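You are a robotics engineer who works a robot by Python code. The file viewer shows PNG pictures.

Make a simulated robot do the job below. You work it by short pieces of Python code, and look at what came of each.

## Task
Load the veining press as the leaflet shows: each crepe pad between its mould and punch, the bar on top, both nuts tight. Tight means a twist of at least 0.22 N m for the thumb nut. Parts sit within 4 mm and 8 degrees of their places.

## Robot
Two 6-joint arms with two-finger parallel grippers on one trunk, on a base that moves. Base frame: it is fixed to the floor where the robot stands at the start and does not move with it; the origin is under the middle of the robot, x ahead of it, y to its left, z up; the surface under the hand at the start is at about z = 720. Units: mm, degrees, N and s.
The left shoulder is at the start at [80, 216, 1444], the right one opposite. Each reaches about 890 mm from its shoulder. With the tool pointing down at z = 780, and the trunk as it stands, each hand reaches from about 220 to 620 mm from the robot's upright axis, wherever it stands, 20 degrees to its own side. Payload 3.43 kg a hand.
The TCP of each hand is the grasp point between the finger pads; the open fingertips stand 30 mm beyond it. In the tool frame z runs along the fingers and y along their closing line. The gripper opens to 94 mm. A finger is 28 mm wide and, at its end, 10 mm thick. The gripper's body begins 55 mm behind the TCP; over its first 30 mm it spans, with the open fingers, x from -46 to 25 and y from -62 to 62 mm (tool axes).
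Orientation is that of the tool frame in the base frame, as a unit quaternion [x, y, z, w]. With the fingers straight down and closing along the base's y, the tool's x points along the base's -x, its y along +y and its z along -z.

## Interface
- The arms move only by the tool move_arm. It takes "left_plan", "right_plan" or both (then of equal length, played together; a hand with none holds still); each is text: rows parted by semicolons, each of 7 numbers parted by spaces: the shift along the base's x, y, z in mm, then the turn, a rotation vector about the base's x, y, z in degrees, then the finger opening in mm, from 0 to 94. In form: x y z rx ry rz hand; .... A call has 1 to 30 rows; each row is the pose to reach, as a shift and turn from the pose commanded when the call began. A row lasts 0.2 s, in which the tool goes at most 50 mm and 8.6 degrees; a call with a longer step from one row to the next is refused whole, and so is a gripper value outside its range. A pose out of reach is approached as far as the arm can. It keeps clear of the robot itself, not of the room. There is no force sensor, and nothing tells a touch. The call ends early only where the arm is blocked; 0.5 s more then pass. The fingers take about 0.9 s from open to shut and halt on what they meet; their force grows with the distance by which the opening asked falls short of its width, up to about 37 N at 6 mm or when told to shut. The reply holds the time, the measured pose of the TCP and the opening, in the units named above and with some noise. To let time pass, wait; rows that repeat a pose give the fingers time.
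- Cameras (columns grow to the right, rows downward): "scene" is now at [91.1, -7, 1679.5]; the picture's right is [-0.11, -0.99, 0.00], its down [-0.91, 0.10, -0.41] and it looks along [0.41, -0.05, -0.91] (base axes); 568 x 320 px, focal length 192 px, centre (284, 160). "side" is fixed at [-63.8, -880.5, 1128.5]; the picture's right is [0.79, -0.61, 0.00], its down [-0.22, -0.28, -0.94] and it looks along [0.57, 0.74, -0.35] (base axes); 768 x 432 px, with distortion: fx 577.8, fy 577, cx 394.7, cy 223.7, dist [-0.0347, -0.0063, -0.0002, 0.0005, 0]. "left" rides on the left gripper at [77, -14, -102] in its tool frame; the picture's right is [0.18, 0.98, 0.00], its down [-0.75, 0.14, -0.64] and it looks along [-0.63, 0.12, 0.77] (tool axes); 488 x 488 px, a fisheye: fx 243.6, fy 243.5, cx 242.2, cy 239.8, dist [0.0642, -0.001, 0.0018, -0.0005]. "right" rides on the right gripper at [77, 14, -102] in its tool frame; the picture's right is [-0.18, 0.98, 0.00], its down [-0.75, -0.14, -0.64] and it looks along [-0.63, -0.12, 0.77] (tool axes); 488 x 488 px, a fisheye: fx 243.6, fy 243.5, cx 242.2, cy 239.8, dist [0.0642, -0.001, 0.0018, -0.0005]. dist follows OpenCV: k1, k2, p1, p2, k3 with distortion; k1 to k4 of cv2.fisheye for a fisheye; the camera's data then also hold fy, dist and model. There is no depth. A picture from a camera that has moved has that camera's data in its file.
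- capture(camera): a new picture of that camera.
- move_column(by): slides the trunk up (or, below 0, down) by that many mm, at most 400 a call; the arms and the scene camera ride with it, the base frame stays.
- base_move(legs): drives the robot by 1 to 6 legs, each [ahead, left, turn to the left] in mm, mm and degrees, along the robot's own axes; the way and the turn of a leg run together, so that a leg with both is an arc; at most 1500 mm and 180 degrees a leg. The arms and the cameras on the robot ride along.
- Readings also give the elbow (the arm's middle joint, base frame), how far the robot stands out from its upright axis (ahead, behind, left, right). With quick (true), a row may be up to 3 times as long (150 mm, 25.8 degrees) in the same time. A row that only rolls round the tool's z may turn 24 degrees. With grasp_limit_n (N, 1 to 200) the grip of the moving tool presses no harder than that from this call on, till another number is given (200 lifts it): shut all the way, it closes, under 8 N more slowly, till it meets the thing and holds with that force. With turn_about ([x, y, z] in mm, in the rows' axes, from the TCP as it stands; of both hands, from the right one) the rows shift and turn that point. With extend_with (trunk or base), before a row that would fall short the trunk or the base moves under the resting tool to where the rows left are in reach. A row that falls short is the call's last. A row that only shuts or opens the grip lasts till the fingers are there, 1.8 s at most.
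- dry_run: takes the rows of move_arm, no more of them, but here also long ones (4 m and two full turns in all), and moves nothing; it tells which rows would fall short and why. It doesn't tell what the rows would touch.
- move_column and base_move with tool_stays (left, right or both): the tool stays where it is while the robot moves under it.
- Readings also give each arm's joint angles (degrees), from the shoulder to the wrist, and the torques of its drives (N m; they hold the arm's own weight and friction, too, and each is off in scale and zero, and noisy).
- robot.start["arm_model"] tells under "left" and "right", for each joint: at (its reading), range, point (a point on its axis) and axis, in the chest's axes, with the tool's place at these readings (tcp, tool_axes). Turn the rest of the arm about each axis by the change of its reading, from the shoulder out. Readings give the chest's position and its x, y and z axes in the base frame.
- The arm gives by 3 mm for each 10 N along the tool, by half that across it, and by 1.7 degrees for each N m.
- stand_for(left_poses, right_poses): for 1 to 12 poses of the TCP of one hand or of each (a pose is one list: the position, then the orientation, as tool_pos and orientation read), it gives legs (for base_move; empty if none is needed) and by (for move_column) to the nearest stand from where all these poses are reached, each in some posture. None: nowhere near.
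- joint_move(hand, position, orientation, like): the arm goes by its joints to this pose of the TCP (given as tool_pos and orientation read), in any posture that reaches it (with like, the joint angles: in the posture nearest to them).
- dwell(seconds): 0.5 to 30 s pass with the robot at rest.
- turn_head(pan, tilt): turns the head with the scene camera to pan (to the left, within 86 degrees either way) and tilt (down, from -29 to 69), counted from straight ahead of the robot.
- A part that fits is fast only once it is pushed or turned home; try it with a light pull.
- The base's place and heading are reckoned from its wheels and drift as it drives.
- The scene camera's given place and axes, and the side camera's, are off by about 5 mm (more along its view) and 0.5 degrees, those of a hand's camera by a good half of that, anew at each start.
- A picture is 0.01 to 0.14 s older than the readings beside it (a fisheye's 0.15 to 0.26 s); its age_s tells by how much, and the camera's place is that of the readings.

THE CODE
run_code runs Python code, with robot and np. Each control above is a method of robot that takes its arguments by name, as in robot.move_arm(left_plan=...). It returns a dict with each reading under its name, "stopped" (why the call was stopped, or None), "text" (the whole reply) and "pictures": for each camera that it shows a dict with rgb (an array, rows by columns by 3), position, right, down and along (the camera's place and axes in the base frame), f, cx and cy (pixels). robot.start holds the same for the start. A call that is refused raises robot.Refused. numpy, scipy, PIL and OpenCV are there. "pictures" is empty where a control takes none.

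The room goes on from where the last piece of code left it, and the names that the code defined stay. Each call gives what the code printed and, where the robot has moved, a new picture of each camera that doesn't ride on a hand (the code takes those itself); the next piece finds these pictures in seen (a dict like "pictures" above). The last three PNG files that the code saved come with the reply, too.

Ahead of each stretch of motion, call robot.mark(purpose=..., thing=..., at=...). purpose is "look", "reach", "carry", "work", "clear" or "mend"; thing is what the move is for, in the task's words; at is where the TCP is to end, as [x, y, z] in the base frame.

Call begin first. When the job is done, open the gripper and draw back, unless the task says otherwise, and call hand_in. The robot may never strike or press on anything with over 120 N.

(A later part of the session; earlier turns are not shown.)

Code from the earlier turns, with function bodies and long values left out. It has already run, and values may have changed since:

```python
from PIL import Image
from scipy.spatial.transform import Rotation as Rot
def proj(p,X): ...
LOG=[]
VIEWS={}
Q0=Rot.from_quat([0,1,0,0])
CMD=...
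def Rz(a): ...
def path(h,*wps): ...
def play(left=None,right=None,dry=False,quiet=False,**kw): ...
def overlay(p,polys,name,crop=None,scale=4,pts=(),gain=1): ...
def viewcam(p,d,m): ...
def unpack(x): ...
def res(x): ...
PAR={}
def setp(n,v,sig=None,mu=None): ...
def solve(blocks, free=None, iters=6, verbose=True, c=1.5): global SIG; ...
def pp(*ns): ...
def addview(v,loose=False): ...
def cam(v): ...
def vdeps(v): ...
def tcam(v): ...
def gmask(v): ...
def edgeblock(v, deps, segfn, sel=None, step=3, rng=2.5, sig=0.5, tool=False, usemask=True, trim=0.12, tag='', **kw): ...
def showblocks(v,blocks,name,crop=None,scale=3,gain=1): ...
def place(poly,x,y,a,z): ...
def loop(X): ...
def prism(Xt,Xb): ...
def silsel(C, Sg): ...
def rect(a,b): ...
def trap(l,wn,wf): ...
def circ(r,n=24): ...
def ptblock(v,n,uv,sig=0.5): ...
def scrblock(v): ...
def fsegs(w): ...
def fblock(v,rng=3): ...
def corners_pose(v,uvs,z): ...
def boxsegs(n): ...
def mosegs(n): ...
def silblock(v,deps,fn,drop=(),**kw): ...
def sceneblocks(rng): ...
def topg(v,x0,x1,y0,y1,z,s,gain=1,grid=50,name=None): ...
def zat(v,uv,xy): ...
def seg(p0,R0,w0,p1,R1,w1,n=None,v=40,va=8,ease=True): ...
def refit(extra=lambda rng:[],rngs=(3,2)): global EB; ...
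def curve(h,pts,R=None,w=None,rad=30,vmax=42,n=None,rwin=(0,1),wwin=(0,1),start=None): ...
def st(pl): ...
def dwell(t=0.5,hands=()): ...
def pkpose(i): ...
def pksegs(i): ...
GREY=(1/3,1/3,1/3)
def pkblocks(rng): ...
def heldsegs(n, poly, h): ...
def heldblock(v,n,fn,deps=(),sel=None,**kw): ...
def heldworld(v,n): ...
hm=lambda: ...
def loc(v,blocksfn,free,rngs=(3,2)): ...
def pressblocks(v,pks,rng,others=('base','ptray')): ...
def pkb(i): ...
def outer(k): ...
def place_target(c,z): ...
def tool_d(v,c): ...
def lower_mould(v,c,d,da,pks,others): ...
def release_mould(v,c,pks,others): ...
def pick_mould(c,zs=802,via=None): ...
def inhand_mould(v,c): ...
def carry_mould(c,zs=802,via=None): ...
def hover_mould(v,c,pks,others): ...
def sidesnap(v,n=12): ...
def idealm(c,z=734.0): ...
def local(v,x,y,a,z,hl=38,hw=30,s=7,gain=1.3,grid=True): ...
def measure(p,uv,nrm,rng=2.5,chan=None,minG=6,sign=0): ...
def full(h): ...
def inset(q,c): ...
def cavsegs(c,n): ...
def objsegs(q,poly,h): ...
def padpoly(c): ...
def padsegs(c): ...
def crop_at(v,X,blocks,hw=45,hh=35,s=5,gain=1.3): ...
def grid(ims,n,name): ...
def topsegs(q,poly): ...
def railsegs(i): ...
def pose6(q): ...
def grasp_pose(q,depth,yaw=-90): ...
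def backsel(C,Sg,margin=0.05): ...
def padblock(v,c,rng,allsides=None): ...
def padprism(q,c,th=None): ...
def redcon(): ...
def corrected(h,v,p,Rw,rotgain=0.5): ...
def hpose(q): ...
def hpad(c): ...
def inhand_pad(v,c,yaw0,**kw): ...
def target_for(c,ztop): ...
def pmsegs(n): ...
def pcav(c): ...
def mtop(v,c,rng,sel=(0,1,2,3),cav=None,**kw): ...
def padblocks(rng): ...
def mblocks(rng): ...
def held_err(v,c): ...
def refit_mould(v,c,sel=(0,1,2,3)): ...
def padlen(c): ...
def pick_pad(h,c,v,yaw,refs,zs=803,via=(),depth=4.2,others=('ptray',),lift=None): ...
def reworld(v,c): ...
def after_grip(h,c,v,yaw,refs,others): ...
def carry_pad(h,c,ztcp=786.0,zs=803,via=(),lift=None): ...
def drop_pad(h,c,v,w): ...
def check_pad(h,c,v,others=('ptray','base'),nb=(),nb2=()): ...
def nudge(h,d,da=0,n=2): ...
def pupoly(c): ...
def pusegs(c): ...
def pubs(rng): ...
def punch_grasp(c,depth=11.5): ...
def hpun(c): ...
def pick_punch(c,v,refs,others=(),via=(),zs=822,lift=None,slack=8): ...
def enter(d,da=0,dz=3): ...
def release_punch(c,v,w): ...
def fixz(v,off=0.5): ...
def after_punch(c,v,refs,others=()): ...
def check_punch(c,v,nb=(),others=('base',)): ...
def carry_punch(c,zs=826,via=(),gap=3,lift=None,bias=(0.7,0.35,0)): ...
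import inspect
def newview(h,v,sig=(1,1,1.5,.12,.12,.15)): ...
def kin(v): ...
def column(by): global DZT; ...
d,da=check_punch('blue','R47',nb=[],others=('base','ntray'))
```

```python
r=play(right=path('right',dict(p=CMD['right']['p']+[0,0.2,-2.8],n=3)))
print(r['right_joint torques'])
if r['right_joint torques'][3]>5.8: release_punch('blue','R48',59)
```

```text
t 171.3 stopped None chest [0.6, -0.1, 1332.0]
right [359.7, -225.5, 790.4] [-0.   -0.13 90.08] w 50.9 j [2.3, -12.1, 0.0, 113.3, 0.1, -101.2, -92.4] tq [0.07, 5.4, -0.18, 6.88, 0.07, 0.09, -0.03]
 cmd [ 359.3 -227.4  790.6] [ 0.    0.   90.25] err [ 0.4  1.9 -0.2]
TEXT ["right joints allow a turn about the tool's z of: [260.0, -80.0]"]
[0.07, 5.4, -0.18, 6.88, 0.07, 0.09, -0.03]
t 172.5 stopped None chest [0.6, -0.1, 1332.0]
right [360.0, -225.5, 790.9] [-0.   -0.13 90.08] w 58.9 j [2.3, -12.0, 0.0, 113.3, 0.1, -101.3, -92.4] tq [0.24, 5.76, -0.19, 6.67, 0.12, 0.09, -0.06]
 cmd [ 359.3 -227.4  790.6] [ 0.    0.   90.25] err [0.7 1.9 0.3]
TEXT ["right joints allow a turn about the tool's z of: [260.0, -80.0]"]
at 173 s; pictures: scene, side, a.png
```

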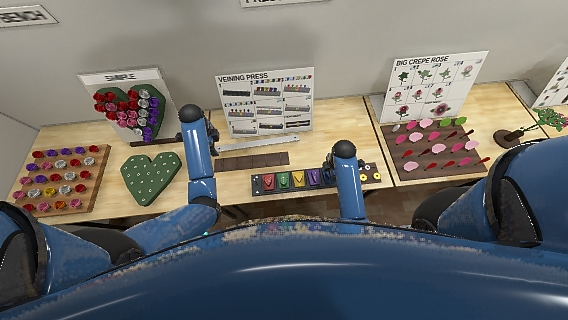

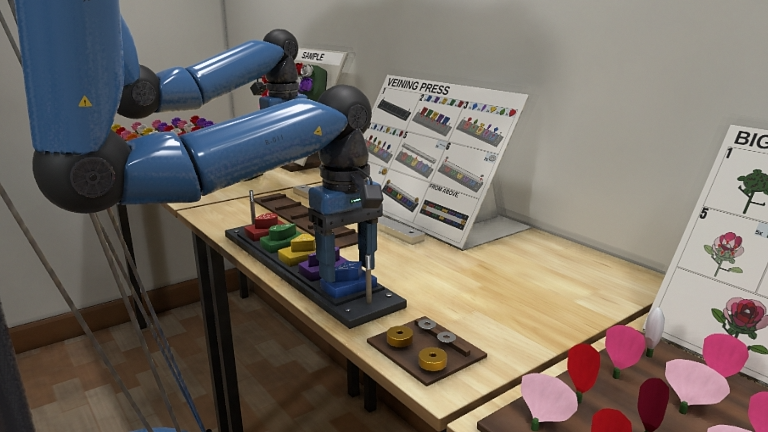

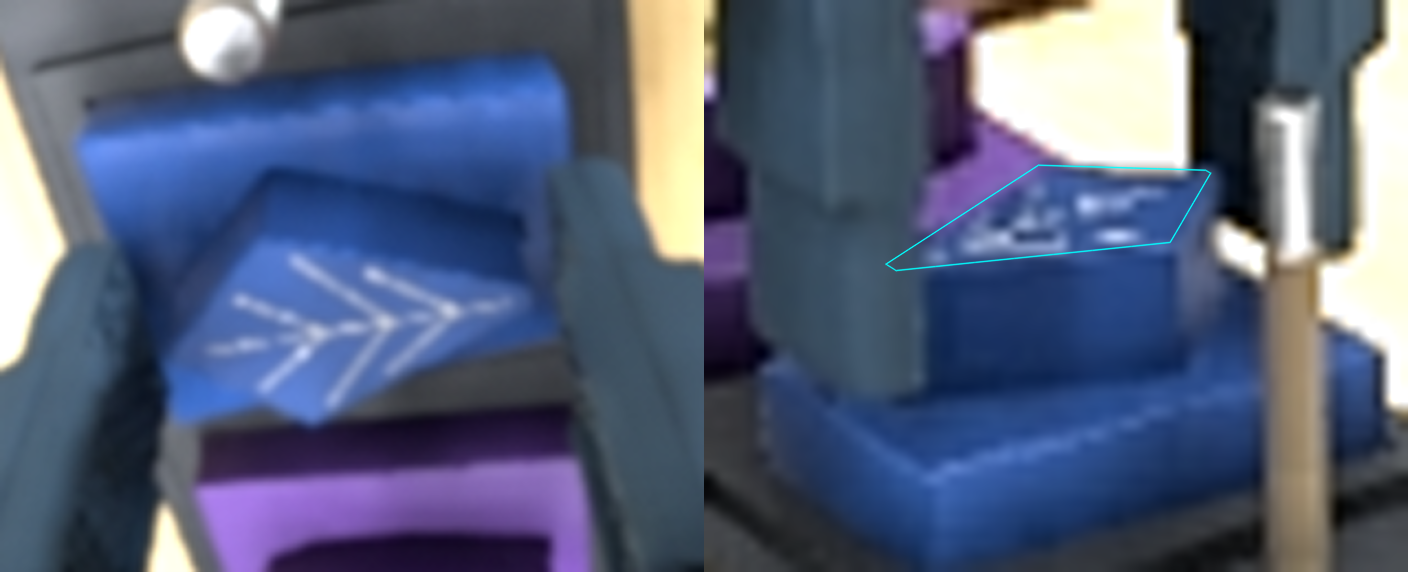

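```python
newview('left','L24');fixz('L24')
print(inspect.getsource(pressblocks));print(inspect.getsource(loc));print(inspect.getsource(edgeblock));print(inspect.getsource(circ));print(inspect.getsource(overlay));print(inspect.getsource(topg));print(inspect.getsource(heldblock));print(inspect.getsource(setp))
print({k:np.round(v,2) for k,v in PAR.items() if not k.startswith('v_')})
Image.fromarray(VIEWS['L24']['rgb']).resize((976,976),Image.LANCZOS).save('a.png')
```

```text
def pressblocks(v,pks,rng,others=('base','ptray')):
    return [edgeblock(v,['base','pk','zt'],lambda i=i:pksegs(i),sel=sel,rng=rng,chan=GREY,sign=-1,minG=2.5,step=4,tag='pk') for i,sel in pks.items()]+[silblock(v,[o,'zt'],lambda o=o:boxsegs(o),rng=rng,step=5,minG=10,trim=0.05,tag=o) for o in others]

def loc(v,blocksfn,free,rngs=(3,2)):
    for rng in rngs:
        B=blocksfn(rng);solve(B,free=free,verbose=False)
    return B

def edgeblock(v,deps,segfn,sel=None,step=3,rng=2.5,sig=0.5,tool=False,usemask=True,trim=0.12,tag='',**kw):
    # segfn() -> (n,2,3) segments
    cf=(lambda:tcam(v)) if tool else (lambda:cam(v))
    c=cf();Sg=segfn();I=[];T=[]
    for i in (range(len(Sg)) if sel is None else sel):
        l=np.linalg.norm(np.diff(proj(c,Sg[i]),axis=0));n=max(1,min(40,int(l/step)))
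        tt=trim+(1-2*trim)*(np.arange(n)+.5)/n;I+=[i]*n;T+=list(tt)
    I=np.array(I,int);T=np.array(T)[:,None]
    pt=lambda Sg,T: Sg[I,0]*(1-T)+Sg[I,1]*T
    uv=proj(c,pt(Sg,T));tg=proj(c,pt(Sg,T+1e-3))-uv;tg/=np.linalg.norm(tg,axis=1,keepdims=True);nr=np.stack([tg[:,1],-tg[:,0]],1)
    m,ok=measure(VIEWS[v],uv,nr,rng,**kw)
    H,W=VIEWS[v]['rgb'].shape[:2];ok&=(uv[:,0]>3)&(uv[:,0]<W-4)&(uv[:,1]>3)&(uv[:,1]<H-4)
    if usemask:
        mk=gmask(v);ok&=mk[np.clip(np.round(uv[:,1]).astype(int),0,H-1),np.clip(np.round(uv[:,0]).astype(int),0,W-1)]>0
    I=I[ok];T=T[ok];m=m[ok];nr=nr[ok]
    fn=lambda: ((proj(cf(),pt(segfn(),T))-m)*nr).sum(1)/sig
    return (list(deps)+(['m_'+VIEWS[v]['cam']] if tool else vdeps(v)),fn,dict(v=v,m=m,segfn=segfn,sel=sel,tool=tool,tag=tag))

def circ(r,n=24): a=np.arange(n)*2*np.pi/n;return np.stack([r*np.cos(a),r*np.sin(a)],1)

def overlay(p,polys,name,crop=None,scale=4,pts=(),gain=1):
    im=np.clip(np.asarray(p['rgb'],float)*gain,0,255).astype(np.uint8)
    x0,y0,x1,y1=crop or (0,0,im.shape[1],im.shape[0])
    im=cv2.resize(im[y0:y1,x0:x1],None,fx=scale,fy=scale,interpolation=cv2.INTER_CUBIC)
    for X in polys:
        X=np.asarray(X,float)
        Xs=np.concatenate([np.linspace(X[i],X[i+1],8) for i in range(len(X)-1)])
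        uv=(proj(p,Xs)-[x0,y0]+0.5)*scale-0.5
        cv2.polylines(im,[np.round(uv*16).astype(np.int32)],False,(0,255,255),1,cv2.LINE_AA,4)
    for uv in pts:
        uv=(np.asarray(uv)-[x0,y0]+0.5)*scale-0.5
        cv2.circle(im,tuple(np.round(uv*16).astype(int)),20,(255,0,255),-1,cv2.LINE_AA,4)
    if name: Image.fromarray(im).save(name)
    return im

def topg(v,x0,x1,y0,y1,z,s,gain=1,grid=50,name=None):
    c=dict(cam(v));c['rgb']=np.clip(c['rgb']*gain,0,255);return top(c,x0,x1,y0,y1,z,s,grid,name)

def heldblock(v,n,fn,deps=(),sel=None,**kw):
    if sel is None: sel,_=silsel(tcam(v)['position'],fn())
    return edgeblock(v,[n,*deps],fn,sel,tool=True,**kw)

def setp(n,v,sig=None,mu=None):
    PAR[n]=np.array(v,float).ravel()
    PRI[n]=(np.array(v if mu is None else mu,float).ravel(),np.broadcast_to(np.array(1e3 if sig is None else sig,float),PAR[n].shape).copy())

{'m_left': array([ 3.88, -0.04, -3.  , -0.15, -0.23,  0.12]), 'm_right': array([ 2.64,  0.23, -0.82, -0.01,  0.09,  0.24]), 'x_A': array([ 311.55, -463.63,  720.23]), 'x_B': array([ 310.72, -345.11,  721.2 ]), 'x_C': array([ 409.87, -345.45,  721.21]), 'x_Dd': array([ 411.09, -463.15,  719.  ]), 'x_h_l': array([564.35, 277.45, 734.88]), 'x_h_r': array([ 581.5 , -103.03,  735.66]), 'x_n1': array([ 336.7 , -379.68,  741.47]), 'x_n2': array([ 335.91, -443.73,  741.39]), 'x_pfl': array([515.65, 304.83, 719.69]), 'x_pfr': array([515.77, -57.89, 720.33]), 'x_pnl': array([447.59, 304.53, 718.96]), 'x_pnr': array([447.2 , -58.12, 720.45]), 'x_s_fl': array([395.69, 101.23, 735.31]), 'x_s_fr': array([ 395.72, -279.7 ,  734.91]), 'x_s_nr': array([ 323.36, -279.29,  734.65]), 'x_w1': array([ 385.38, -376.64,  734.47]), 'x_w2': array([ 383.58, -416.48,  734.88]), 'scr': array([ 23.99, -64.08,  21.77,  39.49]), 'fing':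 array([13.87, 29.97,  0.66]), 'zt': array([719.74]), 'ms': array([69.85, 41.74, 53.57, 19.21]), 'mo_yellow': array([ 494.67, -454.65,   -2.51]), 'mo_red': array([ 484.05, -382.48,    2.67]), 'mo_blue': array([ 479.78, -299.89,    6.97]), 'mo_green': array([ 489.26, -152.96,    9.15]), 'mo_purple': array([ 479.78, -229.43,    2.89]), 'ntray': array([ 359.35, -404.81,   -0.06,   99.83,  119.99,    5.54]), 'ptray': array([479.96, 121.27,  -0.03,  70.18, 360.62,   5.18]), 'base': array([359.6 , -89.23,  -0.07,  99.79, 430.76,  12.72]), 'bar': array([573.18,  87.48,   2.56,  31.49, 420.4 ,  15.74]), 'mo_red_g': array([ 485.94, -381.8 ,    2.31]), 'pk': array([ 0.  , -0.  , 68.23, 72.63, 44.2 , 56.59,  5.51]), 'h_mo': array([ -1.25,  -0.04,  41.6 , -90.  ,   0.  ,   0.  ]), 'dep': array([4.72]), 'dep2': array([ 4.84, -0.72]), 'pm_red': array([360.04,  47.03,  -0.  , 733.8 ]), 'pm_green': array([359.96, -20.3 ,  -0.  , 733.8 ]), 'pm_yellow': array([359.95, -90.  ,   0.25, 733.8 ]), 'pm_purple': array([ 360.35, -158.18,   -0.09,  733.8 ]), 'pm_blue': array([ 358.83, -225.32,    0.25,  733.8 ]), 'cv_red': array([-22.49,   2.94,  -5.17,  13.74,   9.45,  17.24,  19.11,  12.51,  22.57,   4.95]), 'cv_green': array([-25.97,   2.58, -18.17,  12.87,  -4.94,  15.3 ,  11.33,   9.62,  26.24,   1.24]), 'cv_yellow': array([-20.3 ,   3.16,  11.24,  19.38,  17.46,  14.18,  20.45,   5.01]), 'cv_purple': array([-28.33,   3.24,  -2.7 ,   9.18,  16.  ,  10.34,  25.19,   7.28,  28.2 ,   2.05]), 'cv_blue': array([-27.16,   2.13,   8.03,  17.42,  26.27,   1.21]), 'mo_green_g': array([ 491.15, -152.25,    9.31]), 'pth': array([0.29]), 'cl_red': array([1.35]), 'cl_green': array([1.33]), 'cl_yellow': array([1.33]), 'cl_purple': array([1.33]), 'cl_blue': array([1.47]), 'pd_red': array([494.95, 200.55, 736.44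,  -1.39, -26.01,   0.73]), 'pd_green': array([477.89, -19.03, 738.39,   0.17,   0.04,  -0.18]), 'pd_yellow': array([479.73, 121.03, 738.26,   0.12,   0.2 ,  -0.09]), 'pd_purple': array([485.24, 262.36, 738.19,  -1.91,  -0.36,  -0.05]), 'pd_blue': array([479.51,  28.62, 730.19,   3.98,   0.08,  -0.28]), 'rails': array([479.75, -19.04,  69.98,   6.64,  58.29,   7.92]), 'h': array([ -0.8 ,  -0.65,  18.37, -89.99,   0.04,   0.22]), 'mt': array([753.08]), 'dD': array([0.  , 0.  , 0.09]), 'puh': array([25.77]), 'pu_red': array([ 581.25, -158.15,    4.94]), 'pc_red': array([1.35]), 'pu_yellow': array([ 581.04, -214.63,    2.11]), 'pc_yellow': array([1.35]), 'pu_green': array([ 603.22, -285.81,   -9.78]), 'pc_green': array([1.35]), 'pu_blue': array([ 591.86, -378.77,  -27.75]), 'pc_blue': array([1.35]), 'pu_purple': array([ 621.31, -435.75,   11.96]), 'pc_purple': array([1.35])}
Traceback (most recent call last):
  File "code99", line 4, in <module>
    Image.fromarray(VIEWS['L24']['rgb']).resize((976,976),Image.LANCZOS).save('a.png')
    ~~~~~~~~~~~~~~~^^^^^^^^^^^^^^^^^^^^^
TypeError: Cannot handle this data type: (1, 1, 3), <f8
at 173 s; pictures: none, as the robot has not moved
```

```python
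overlay(cam('L24'),list(boxsegs('bar')),'a.png',None,2)
for v in VIEWS:
    if VIEWS[v]['cam'] in ('left','right'):
        c=cam(v)
        o=[]
        for k in ('x_h_l','x_h_r'):
            u=proj(c,PAR[k]);d=np.linalg.norm(PAR[k]-c['position'])
            if 0<u[0]<488 and 0<u[1]<488 and d<300: o.append((k,np.round(u),round(d)))
        if o: print(v,np.round(c['position']),o)
```

```text
L1 [451.  -8. 969.] [('x_h_r', array([135., 180.]), 284)]
L3 [414. 200. 949.] [('x_h_l', array([286., 227.]), 273)]
R8 [ 490. -232.  858.] [('x_h_r', array([129., 269.]), 200)]
R13 [ 344. -169.  884.] [('x_h_r', array([ 19., 229.]), 287)]
R14 [ 345. -170.  873.] [('x_h_r', array([ 14., 236.]), 281)]
R15 [ 345. -170.  873.] [('x_h_r', array([ 13., 236.]), 282)]
R16 [ 470. -309.  860.] [('x_h_r', array([162., 327.]), 265)]
L4 [485. 334. 832.] [('x_h_l', array([398., 133.]), 138)]
L5 [483. 330. 820.] [('x_h_l', array([414., 141.]), 129)]
L11 [461.  61. 868.] [('x_h_r', array([333., 296.]), 243)]
L12 [464.  62. 869.] [('x_h_r', array([331., 297.]), 243)]
L16 [345.  -7. 892.] [('x_h_r', array([446., 245.]), 299)]
L17 [346.  -8. 890.] [('x_h_r', array([446., 245.]), 297)]
L18 [346.  -8. 889.] [('x_h_r', array([447., 245.]), 297)]
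L19 [474. 346. 869.] [('x_h_l', array([359., 204.]), 175)]
L20 [348. -76. 892.] [('x_h_r', array([483., 188.]), 283)]
L21 [347. -75. 890.] [('x_h_r', array([484., 190.]), 282)]
L22 [347. -75. 890.] [('x_h_r', array([484., 191.]), 282)]
R25 [469. -54. 859.] [('x_h_r', array([18., 38.]), 174)]
L23 [503. 344. 954.] [('x_h_l', array([289., 153.]), 237)]
R29 [ 574. -240.  869.] [('x_h_r', array([251., 265.]), 191)]
R34 [ 575. -362.  867.] [('x_h_r', array([319., 331.]), 290)]
R38 [ 570. -295.  868.] [('x_h_r', array([261., 306.]), 234)]
R39 [ 345. -173.  904.] [('x_h_r', array([ 30., 218.]), 298)]
R40 [ 345. -171.  899.] [('x_h_r', array([ 27., 220.]), 295)]
R41 [ 346. -171.  894.] [('x_h_r', array([ 25., 222.]), 292)]
L24 [503. 344. 954.] [('x_h_l', array([289., 153.]), 237)]
at 173 s; pictures: a.png
```

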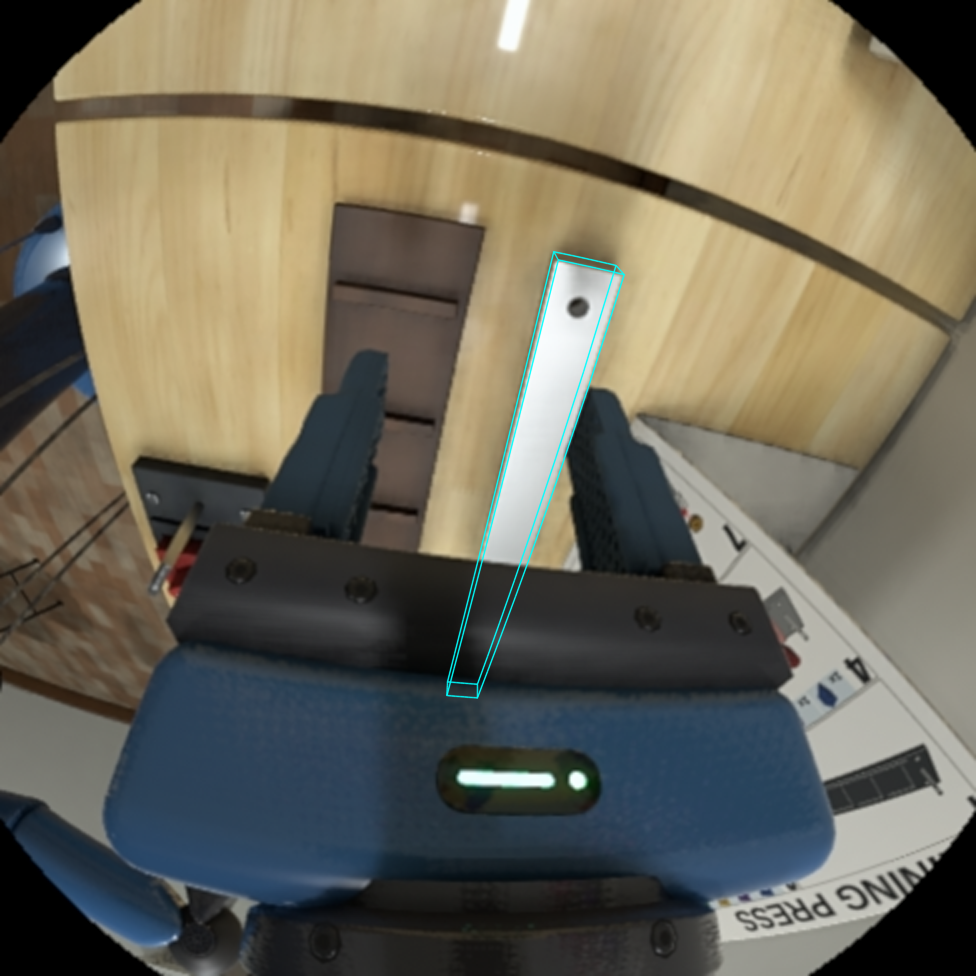

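```python
def barpt(s,z=None):
    b=PAR['bar'];return np.array([b[0],b[1],PAR['zt'][0]+b[5] if z is None else z])+Rz(b[2]).apply([0,s,0])
def ring(c,r,n=24): return np.c_[circ(r,n)+c[:2],np.full(n,c[2])]
def cl(X): return np.r_[X,X[:1]]
ims=[]
for v,s in (('L4',190),('L5',190),('L19',190),('L24',190),('R8',-190),('R29',-190)):
    c=cam(v);P=barpt(s);u=np.round(proj(c,P)).astype(int)
    ims.append(overlay(c,[cl(ring(P,5.5))],None,(u[0]-20,u[1]-20,u[0]+20,u[1]+20),10))
grid(ims,3,'a.png')
ims=[]
for v,y in (('R47',-279.3),('R48',-279.3),('R44',-279.3),('L24',101)):
    c=cam(v);P=np.array([359.6,y,807]);u=np.round(proj(c,P-[0,0,15])).astype(int)
    ims.append(overlay(c,[cl(ring(P,4)),cl(ring(P-[0,0,20],4)),cl(ring(np.array([359.6,y,733]),4))],None,(max(0,u[0]-35),max(0,u[1]-35),max(0,u[0]-35)+70,max(0,u[1]-35)+70),8))
grid(ims,2,'b.png')
print([v for v in VIEWS])
```

```text
['L0', 'R0', 'L1', 'R1', 'L2', 'R2', 'L3', 'R3', 'D', 'R4', 'R5', 'R6', 'D6', 'R7', 'R8', 'R9', 'R10', 'R11', 'R12', 'R13', 'R14', 'R15', 'D15', 'R16', 'R17', 'R18', 'R19', 'R20', 'R21', 'R22', 'D23', 'R23', 'L4', 'R24', 'L5', 'L6', 'D6b', 'L7', 'D7', 'L8', 'L9', 'L10', 'D10', 'L11', 'L12', 'L13', 'L14', 'DL14', 'L15', 'L16', 'L17', 'L18', 'DL18', 'L19', 'L20', 'L21', 'L22', 'DL22', 'R25', 'L23', 'R26', 'R27', 'R28', 'DR28', 'R29', 'R30', 'DR30', 'R31', 'DR31', 'R32', 'R33', 'DR33', 'R34', 'R35', 'DR35', 'R36', 'DR36', 'R37', 'DR37', 'R38', 'R39', 'DR39', 'R40', 'DR40', 'R41', 'DR41', 'R42', 'DR42', 'R43', 'R44', 'DR44', 'R45', 'DR45', 'R46', 'R47', 'DR47', 'R48', 'DR48', 'L24']
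at 173 s; pictures: a.png, b.png
```

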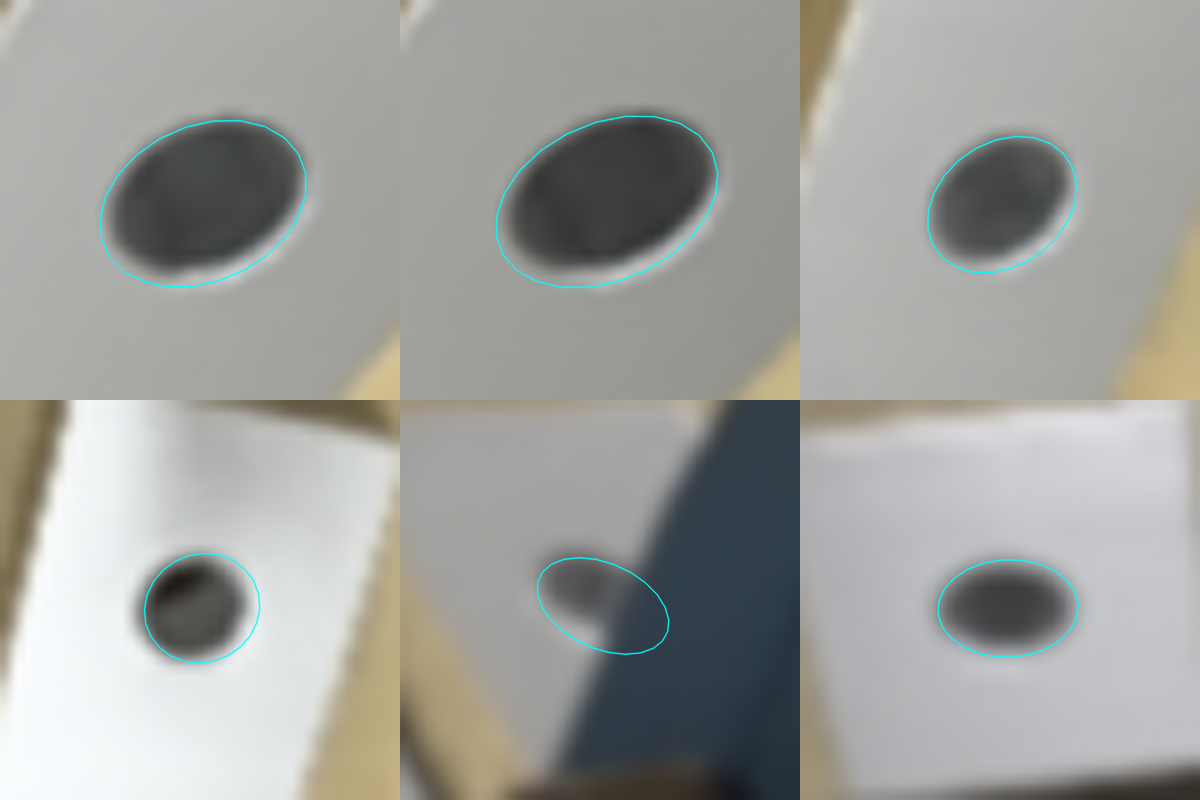

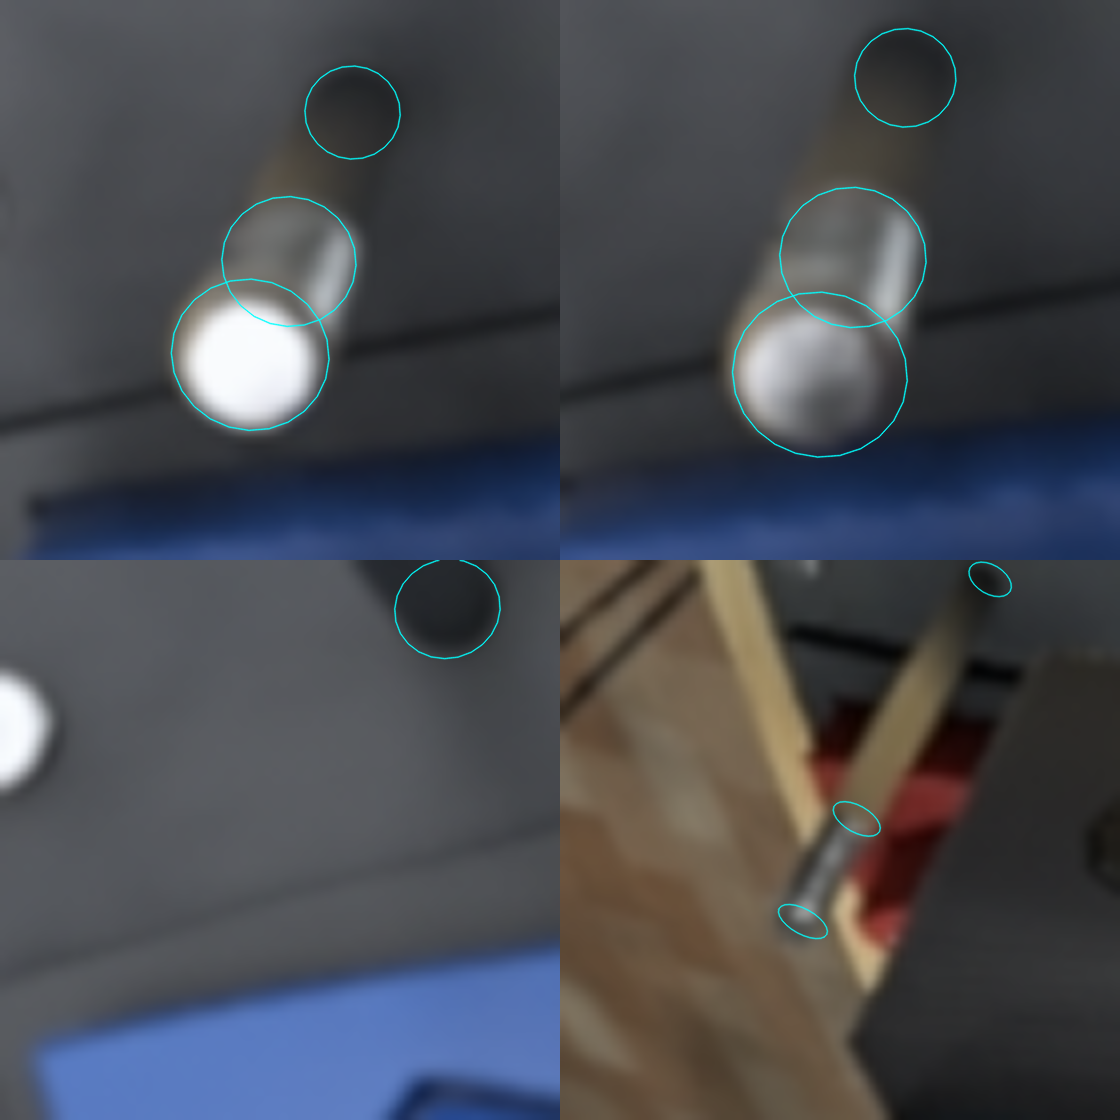

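```python
SB=120
gl=barpt(SB,754.8);gr=barpt(-SB,753.5);b=PAR['bar'][2]
print(gl,gr)
p0=CMD['right']['p']
plr=curve('right',[[p0[0],p0[1],818],[gr[0]-8,gr[1]-7,812],gr+[0,0,28],gr+[0,0,3]],R=Rz(90+b),w=42,rad=20,rwin=(0.1,0.8),wwin=(0.15,0.7),vmax=36)
plr+=[(gr,Rz(90+b),42)]
pll=curve('left',[gl+[0,0,45],gl+[0,0,3]],R=Rz(-90+b),w=42,rad=30,n=len(plr)-1)+[(gl,Rz(-90+b),42)]
print(len(plr),[np.round(p[0]) for p in plr])
play(left=pll,right=plr,dry=True)
# later poses
print(robot.stand_for(left_poses=[[359.7,-89.2+SB,z,*(Rz(-90)*Q0).as_quat()] for z in (805,852)],right_poses=[[359.6,-89.2-SB,z,*(Rz(90)*Q0).as_quat()] for z in (805,852)]))
```

```text
[567.83 207.36 754.8 ] [578.53 -32.4  753.5 ]
14 [array([ 359., -227.,  799.]), array([ 369., -219.,  815.]), array([ 395., -196.,  817.]), array([ 421., -173.,  816.]), array([ 447., -150.,  816.]), array([ 473., -126.,  815.]), array([ 499., -103.,  814.]), array([525., -80., 813.]), array([551., -57., 813.]), array([574., -37., 800.]), array([578., -33., 774.]), array([579., -32., 760.]), array([579., -32., 756.]), array([579., -32., 754.])]
every row is in reach
{'stopped': None, 'text': 'legs: []\nby: 0.0', 'legs': [], 'by': 0.0, 'pictures': {}}
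at 173 s; pictures: scene, side
```

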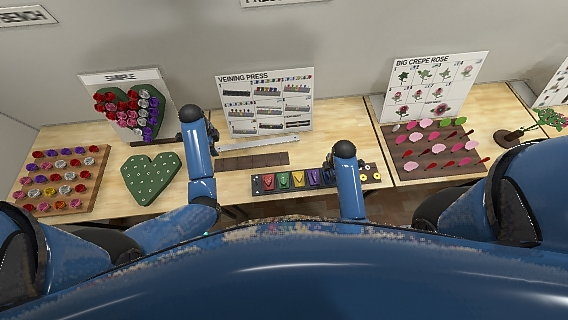

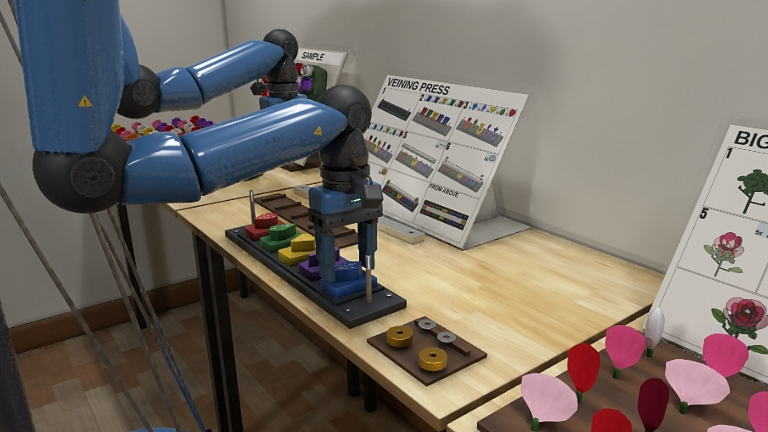

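```python
c0=CMD['right'];st=dict(p=c0['p']+[0,0,8],R=c0['R'],w=c0['w'])
plr=[(st['p'],st['R'],st['w'])]+curve('right',[[p0[0],p0[1],820],[gr[0]-8,gr[1]-7,812],gr+[0,0,28],gr+[0,0,3]],R=Rz(90+b),w=42,rad=14,rwin=(0.1,0.8),wwin=(0.15,0.7),vmax=36,start=st)
plr+=[(gr,Rz(90+b),42)]
pll=curve('left',[gl+[0,0,45],gl+[0,0,3]],R=Rz(-90+b),w=42,rad=30,n=len(plr)-1)+[(gl,Rz(-90+b),42)]
robot.mark(purpose='reach',thing='bar',at=list(gr))
r=play(left=pll+[pll[-1]],right=plr+[plr[-1]])
newview('left','L25');newview('right','R49');fixz('L25');fixz('R49')
grid([overlay(cam(v),list(boxsegs('bar'))+[cl(ring(barpt(s),5.25))],None,(100,0,400,300),2.4) for v,s in (('L25',190),('R49',-190))],2,'a.png')
print(kin('L25'),kin('R49'))
```

```text
t 176.1 stopped None chest [0.7, -0.1, 1332.0]
left [568.6, 206.7, 753.4] [ -0.38   0.   -87.24] w 44.7 j [-1.0, 22.6, 0.0, 64.5, 0.2, -87.3, -86.2] tq [1.31, 15.81, 0.5, 6.15, 0.2, -0.07, -0.16]
right [577.1, -30.3, 754.6] [-0.   -0.26 92.43] w 41.9 j [-20.5, 31.5, 0.0, 50.0, 0.1, -81.4, -71.9] tq [0.07, 17.46, -0.3, 6.77, 0.06, 0.01, -0.05]
 cmd [567.8 207.4 754.8] [  0.     0.   -87.44] err [ 0.8 -0.7 -1.4]
 cmd [578.5 -32.4 753.5] [ 0.    0.   92.56] err [-1.4  2.1  1.1]
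TEXT ["left joints allow a turn about the tool's z of: [80.0, -250.0]", "right joints allow a turn about the tool's z of: [240.0, -100.0]"]
[[568.6  206.7  753.4 ]
 [566.91 208.02 754.35]
 [568.39 206.41 754.89]
 [567.83 207.36 754.8 ]] [[577.1  -30.3  754.6 ]
 [575.77 -30.59 754.02]
 [576.5  -29.69 755.04]
 [578.53 -32.4  753.5 ]]
at 176 s; pictures: scene, side, a.png
```

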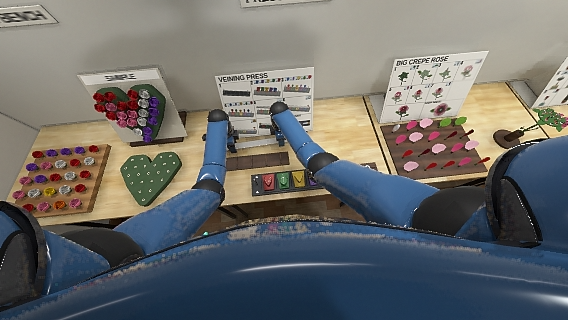

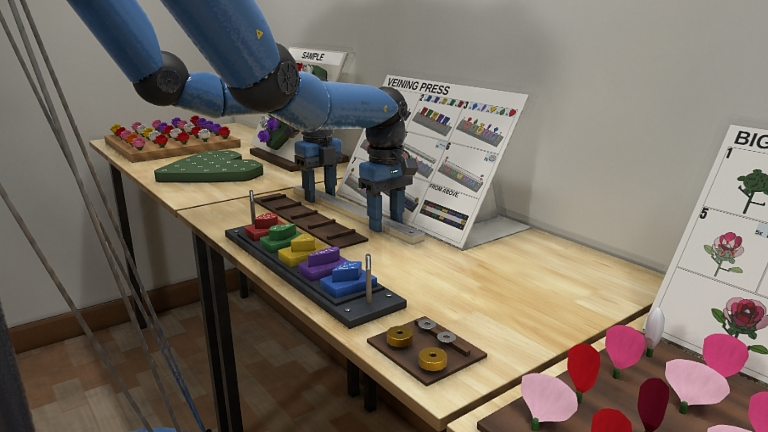

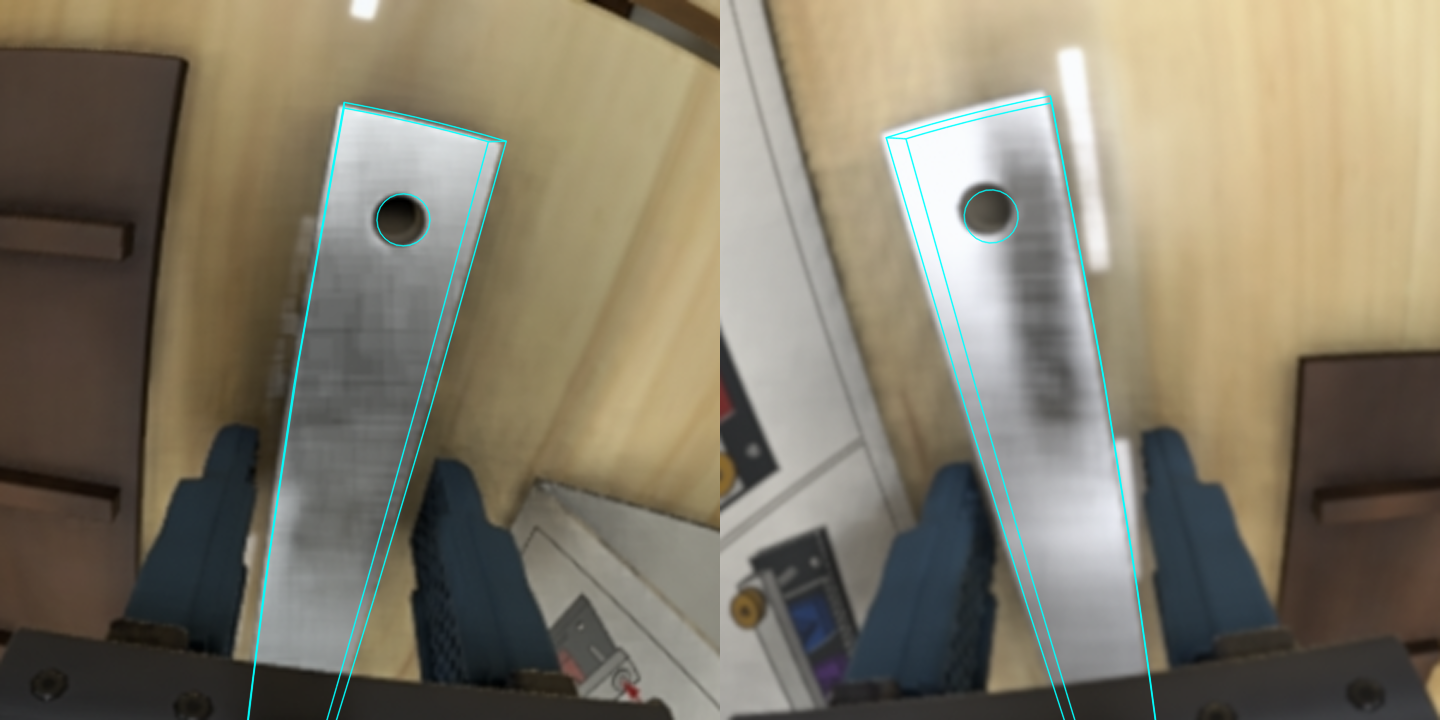

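```python
cl_,cr_=CMD['left'],CMD['right']
r=play(left=[(cl_['p'],cl_['R'],0)]*3,right=[(cr_['p']+[1.8,0,-0.5],cr_['R'],0)]*3,grasp_limit_n=30)
newview('left','L26');newview('right','R50');fixz('L26');fixz('R50')
grid([overlay(cam(v),list(boxsegs('bar'))+[cl(ring(barpt(s),5.25))],None,(100,0,400,300),2.4) for v,s in (('L26',190),('R50',-190))],2,'a.png')
print(kin('L26'),kin('R50'))
```

```text
t 177.1 stopped None chest [0.7, -0.1, 1332.1]
left [568.5, 206.8, 753.8] [ -0.38  -0.13 -87.24] w 32.0 j [-1.0, 22.6, 0.0, 64.6, 0.2, -87.4, -86.2] tq [1.37, 15.29, 0.35, 5.98, 0.22, 0.17, -0.17]
right [578.1, -30.3, 753.8] [ 0.13 -0.   92.43] w 31.8 j [-20.3, 32.2, 0.0, 48.8, 0.1, -80.9, -72.2] tq [0.05, 17.5, -0.25, 6.7, 0.05, 0.12, 0.0]
 cmd [567.8 207.4 754.8] [  0.     0.   -87.44] err [ 0.7 -0.6 -1. ]
 cmd [580.3 -32.4 753. ] [ 0.    0.   92.56] err [-2.2  2.1  0.8]
TEXT ["left joints allow a turn about the tool's z of: [80.0, -250.0]", "right joints allow a turn about the tool's z of: [240.0, -100.0]"]
[[568.5  206.8  753.8 ]
 [566.68 208.08 754.77]
 [568.49 206.4  755.44]
 [567.83 207.36 754.8 ]] [[578.1  -30.3  753.8 ]
 [579.02 -31.45 753.54]
 [579.75 -30.46 755.08]
 [580.33 -32.4  753.  ]]
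at 177 s; pictures: scene, side, a.png
```

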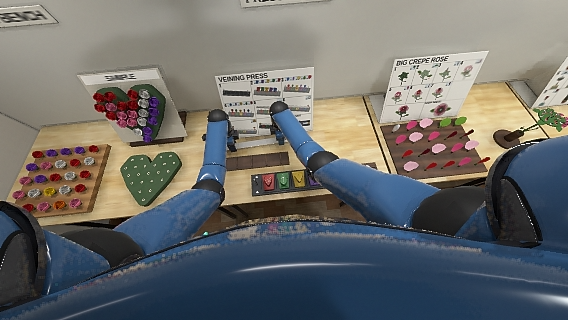

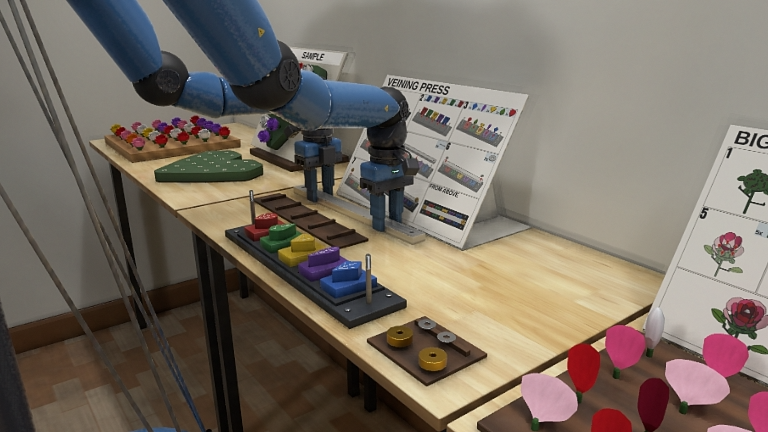

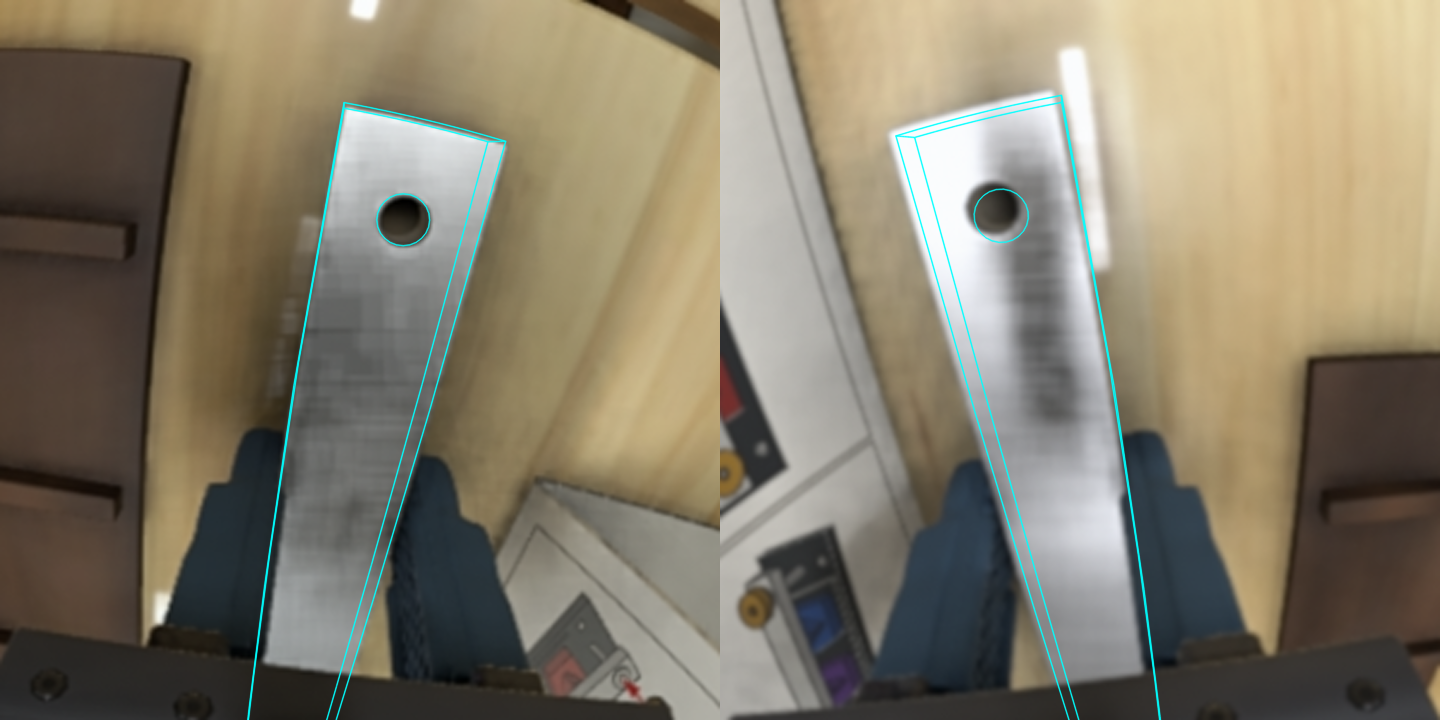

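```python
def ringsegs(c,r,n=24): return loop(ring(np.array(c,float),r,n))
ims=[]
for v,s,n in (('L26',190,'hl'),('R50',-190,'hr')):
    pos,Rt=cam(v)['T'];x=Rt.inv().apply(barpt(s)-pos)
    setp(n,[*x,5.25],[2,2,.01,.5])
    B=loc(v,lambda rng:[edgeblock(v,[n],lambda:ringsegs(PAR[n][:3],PAR[n][3]),tool=True,rng=rng,step=1.5,minG=8,chan=GREY)],[n],(4,2.5,2));pp(n)
    print('tcp',pos,'hole world',Rt.apply(PAR[n][:3])+pos)
    u=np.round(proj(tcam(v),PAR[n][:3])).astype(int)
    ims.append(showblocks(v,B,None,(u[0]-25,u[1]-25,u[0]+25,u[1]+25),10))
grid(ims,2,'a.png')
# stud from R47, R48
for v in ('R48',):
    fixz(v);B=loc(v,lambda rng:pressblocks(v,{},rng,('base','ntray')),['v_'+v],(3,2,2));pp('v_'+v);print(cam(v)['T'][0],kin(v))
ims=[]
for v,y in (('R47',-279.3),('R48',-279.3)):
    c=cam(v);P=np.array([359.6,y,807]);u=np.round(proj(c,P-[0,0,15])).astype(int)
    ims.append(overlay(c,[cl(ring(P,3)),cl(ring(P-[0,0,1.5],4)),cl(ring(P-[0,0,20],4)),cl(ring(np.array([359.6,y,733]),4))],None,(max(0,u[0]-35),max(0,u[1]-35),max(0,u[0]-35)+70,max(0,u[1]-35)+70),9,gain=1.3))
grid(ims,2,'b.png')
ims=[]
for v,y in (('DR48',-279.3),('DR42',-279.3),('DR42',100.9)):
    c=cam(v);P=np.array([359.6,y,807]);u=np.round(proj(c,P-[0,0,25])).astype(int)
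    ims.append(overlay(c,[cl(ring(P,3)),cl(ring(P-[0,0,20],4)),cl(ring(np.array([359.6,y,733]),4))],None,(u[0]-15,u[1]-30,u[0]+15,u[1]+40),12,gain=1.1))
grid(ims,3,'c.png')
```

```text
hl [70.29  0.28 19.44  5.42] +- [0.06 0.07 0.01 0.05]
tcp [568.25 206.93 755.2 ] hole world [565.08 277.07 735.48]
hr [72.86 -0.32 18.8   5.36] +- [0.06 0.06 0.01 0.04]
tcp [579.57 -31.31 754.41] hole world [ 583.02 -104.06  735.47]
v_R48 [-0.69  0.34  1.03 -0.16  0.01 -0.01] +- [0.19 0.14 0.02 0.09 0.12 0.06]
[ 358.93 -226.29  791.82] [[ 360.   -225.5   790.9 ]
 [ 359.68 -227.11  791.62]
 [ 359.67 -226.45  791.97]
 [ 359.28 -227.42  790.63]]
at 177 s; pictures: a.png, b.png, c.png
```

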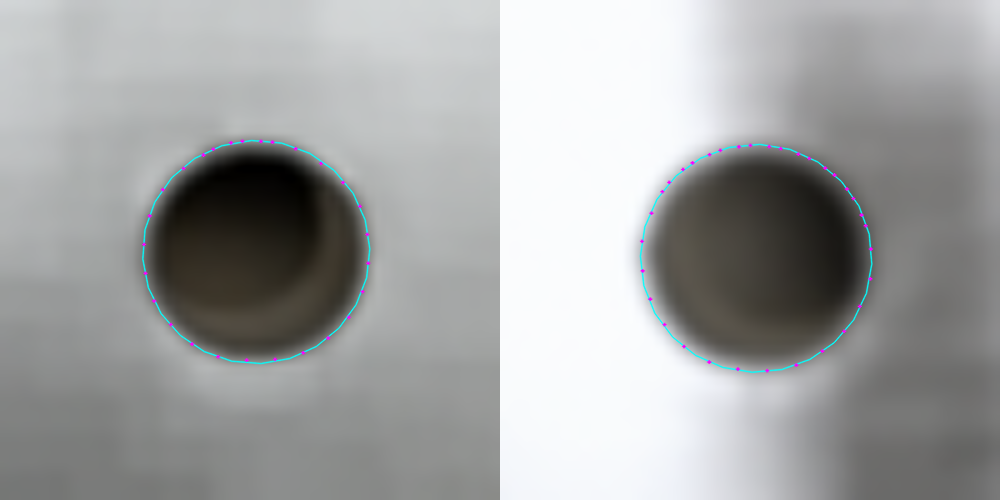

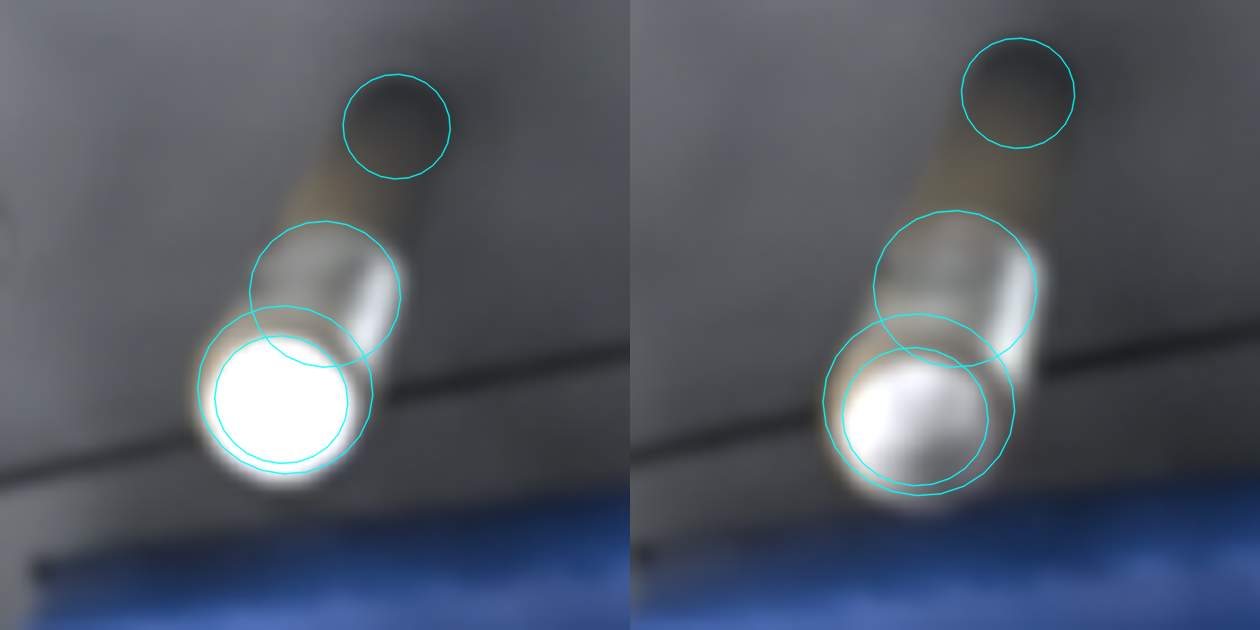

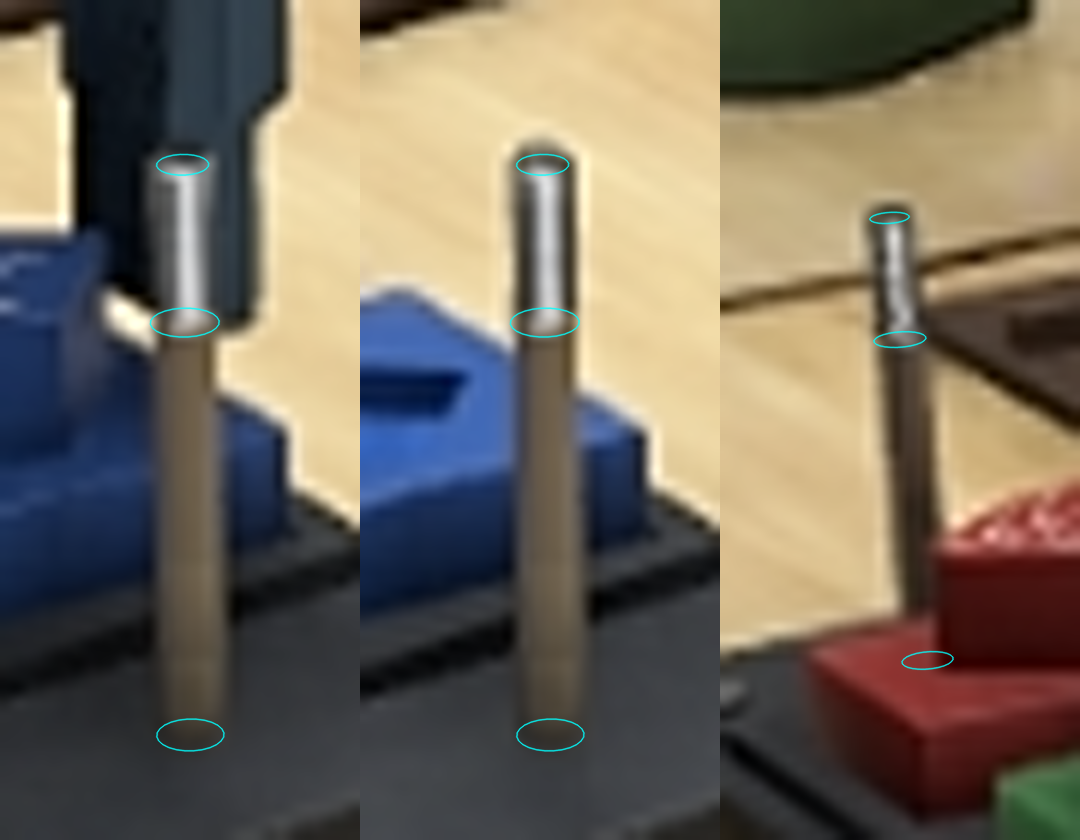

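```python
STUD={'r':np.array([359.7,-279.05,808.5]),'l':np.array([359.8,100.95,808.5])}
def both(plc,c0):
    # plc: list of (centre,R,w) of the bar relative to start centre c0 (R relative)
    out={}
    for h in CMD: out[h]=[(p+Rr.apply(CMD[h]['p']-c0),Rr*CMD[h]['R'],CMD[h]['w']) for p,Rr,_ in plc]
    return out
c0=np.array([573.9,86.7,719.74]);c1=np.array([359.75,-89.05,813.5])
I0=Rot.identity()
plc=curve('right',[c0+[0,0,45],[470,0,826],[359.75,-89.05,826],c1+[0,0,1]],R=Rz(-2.72),w=0,rad=30,rwin=(0.15,0.8),vmax=30,start=dict(p=c0,R=I0,w=0))
plc+=[(c1,Rz(-2.72),0)]
print(np.round([p[0] for p in plc]))
o=both(plc,c0);print(o['left'][-1][0],o['right'][-1][0])
play(left=o['left'],right=o['right'],dry=True)
```

```text
[[574.  87. 727.]
 [573.  86. 746.]
 [560.  75. 770.]
 [540.  58. 785.]
 [519.  41. 797.]
 [498.  23. 809.]
 [477.   6. 820.]
 [454. -13. 825.]
 [431. -32. 826.]
 [407. -51. 826.]
 [384. -69. 826.]
 [366. -84. 824.]
 [360. -89. 818.]
 [360. -89. 814.]
 [360. -89. 814.]]
[359.42  31.76 848.56] [ 360.52 -208.32  846.76]
every row is in reach
at 177 s; pictures: scene, side
```

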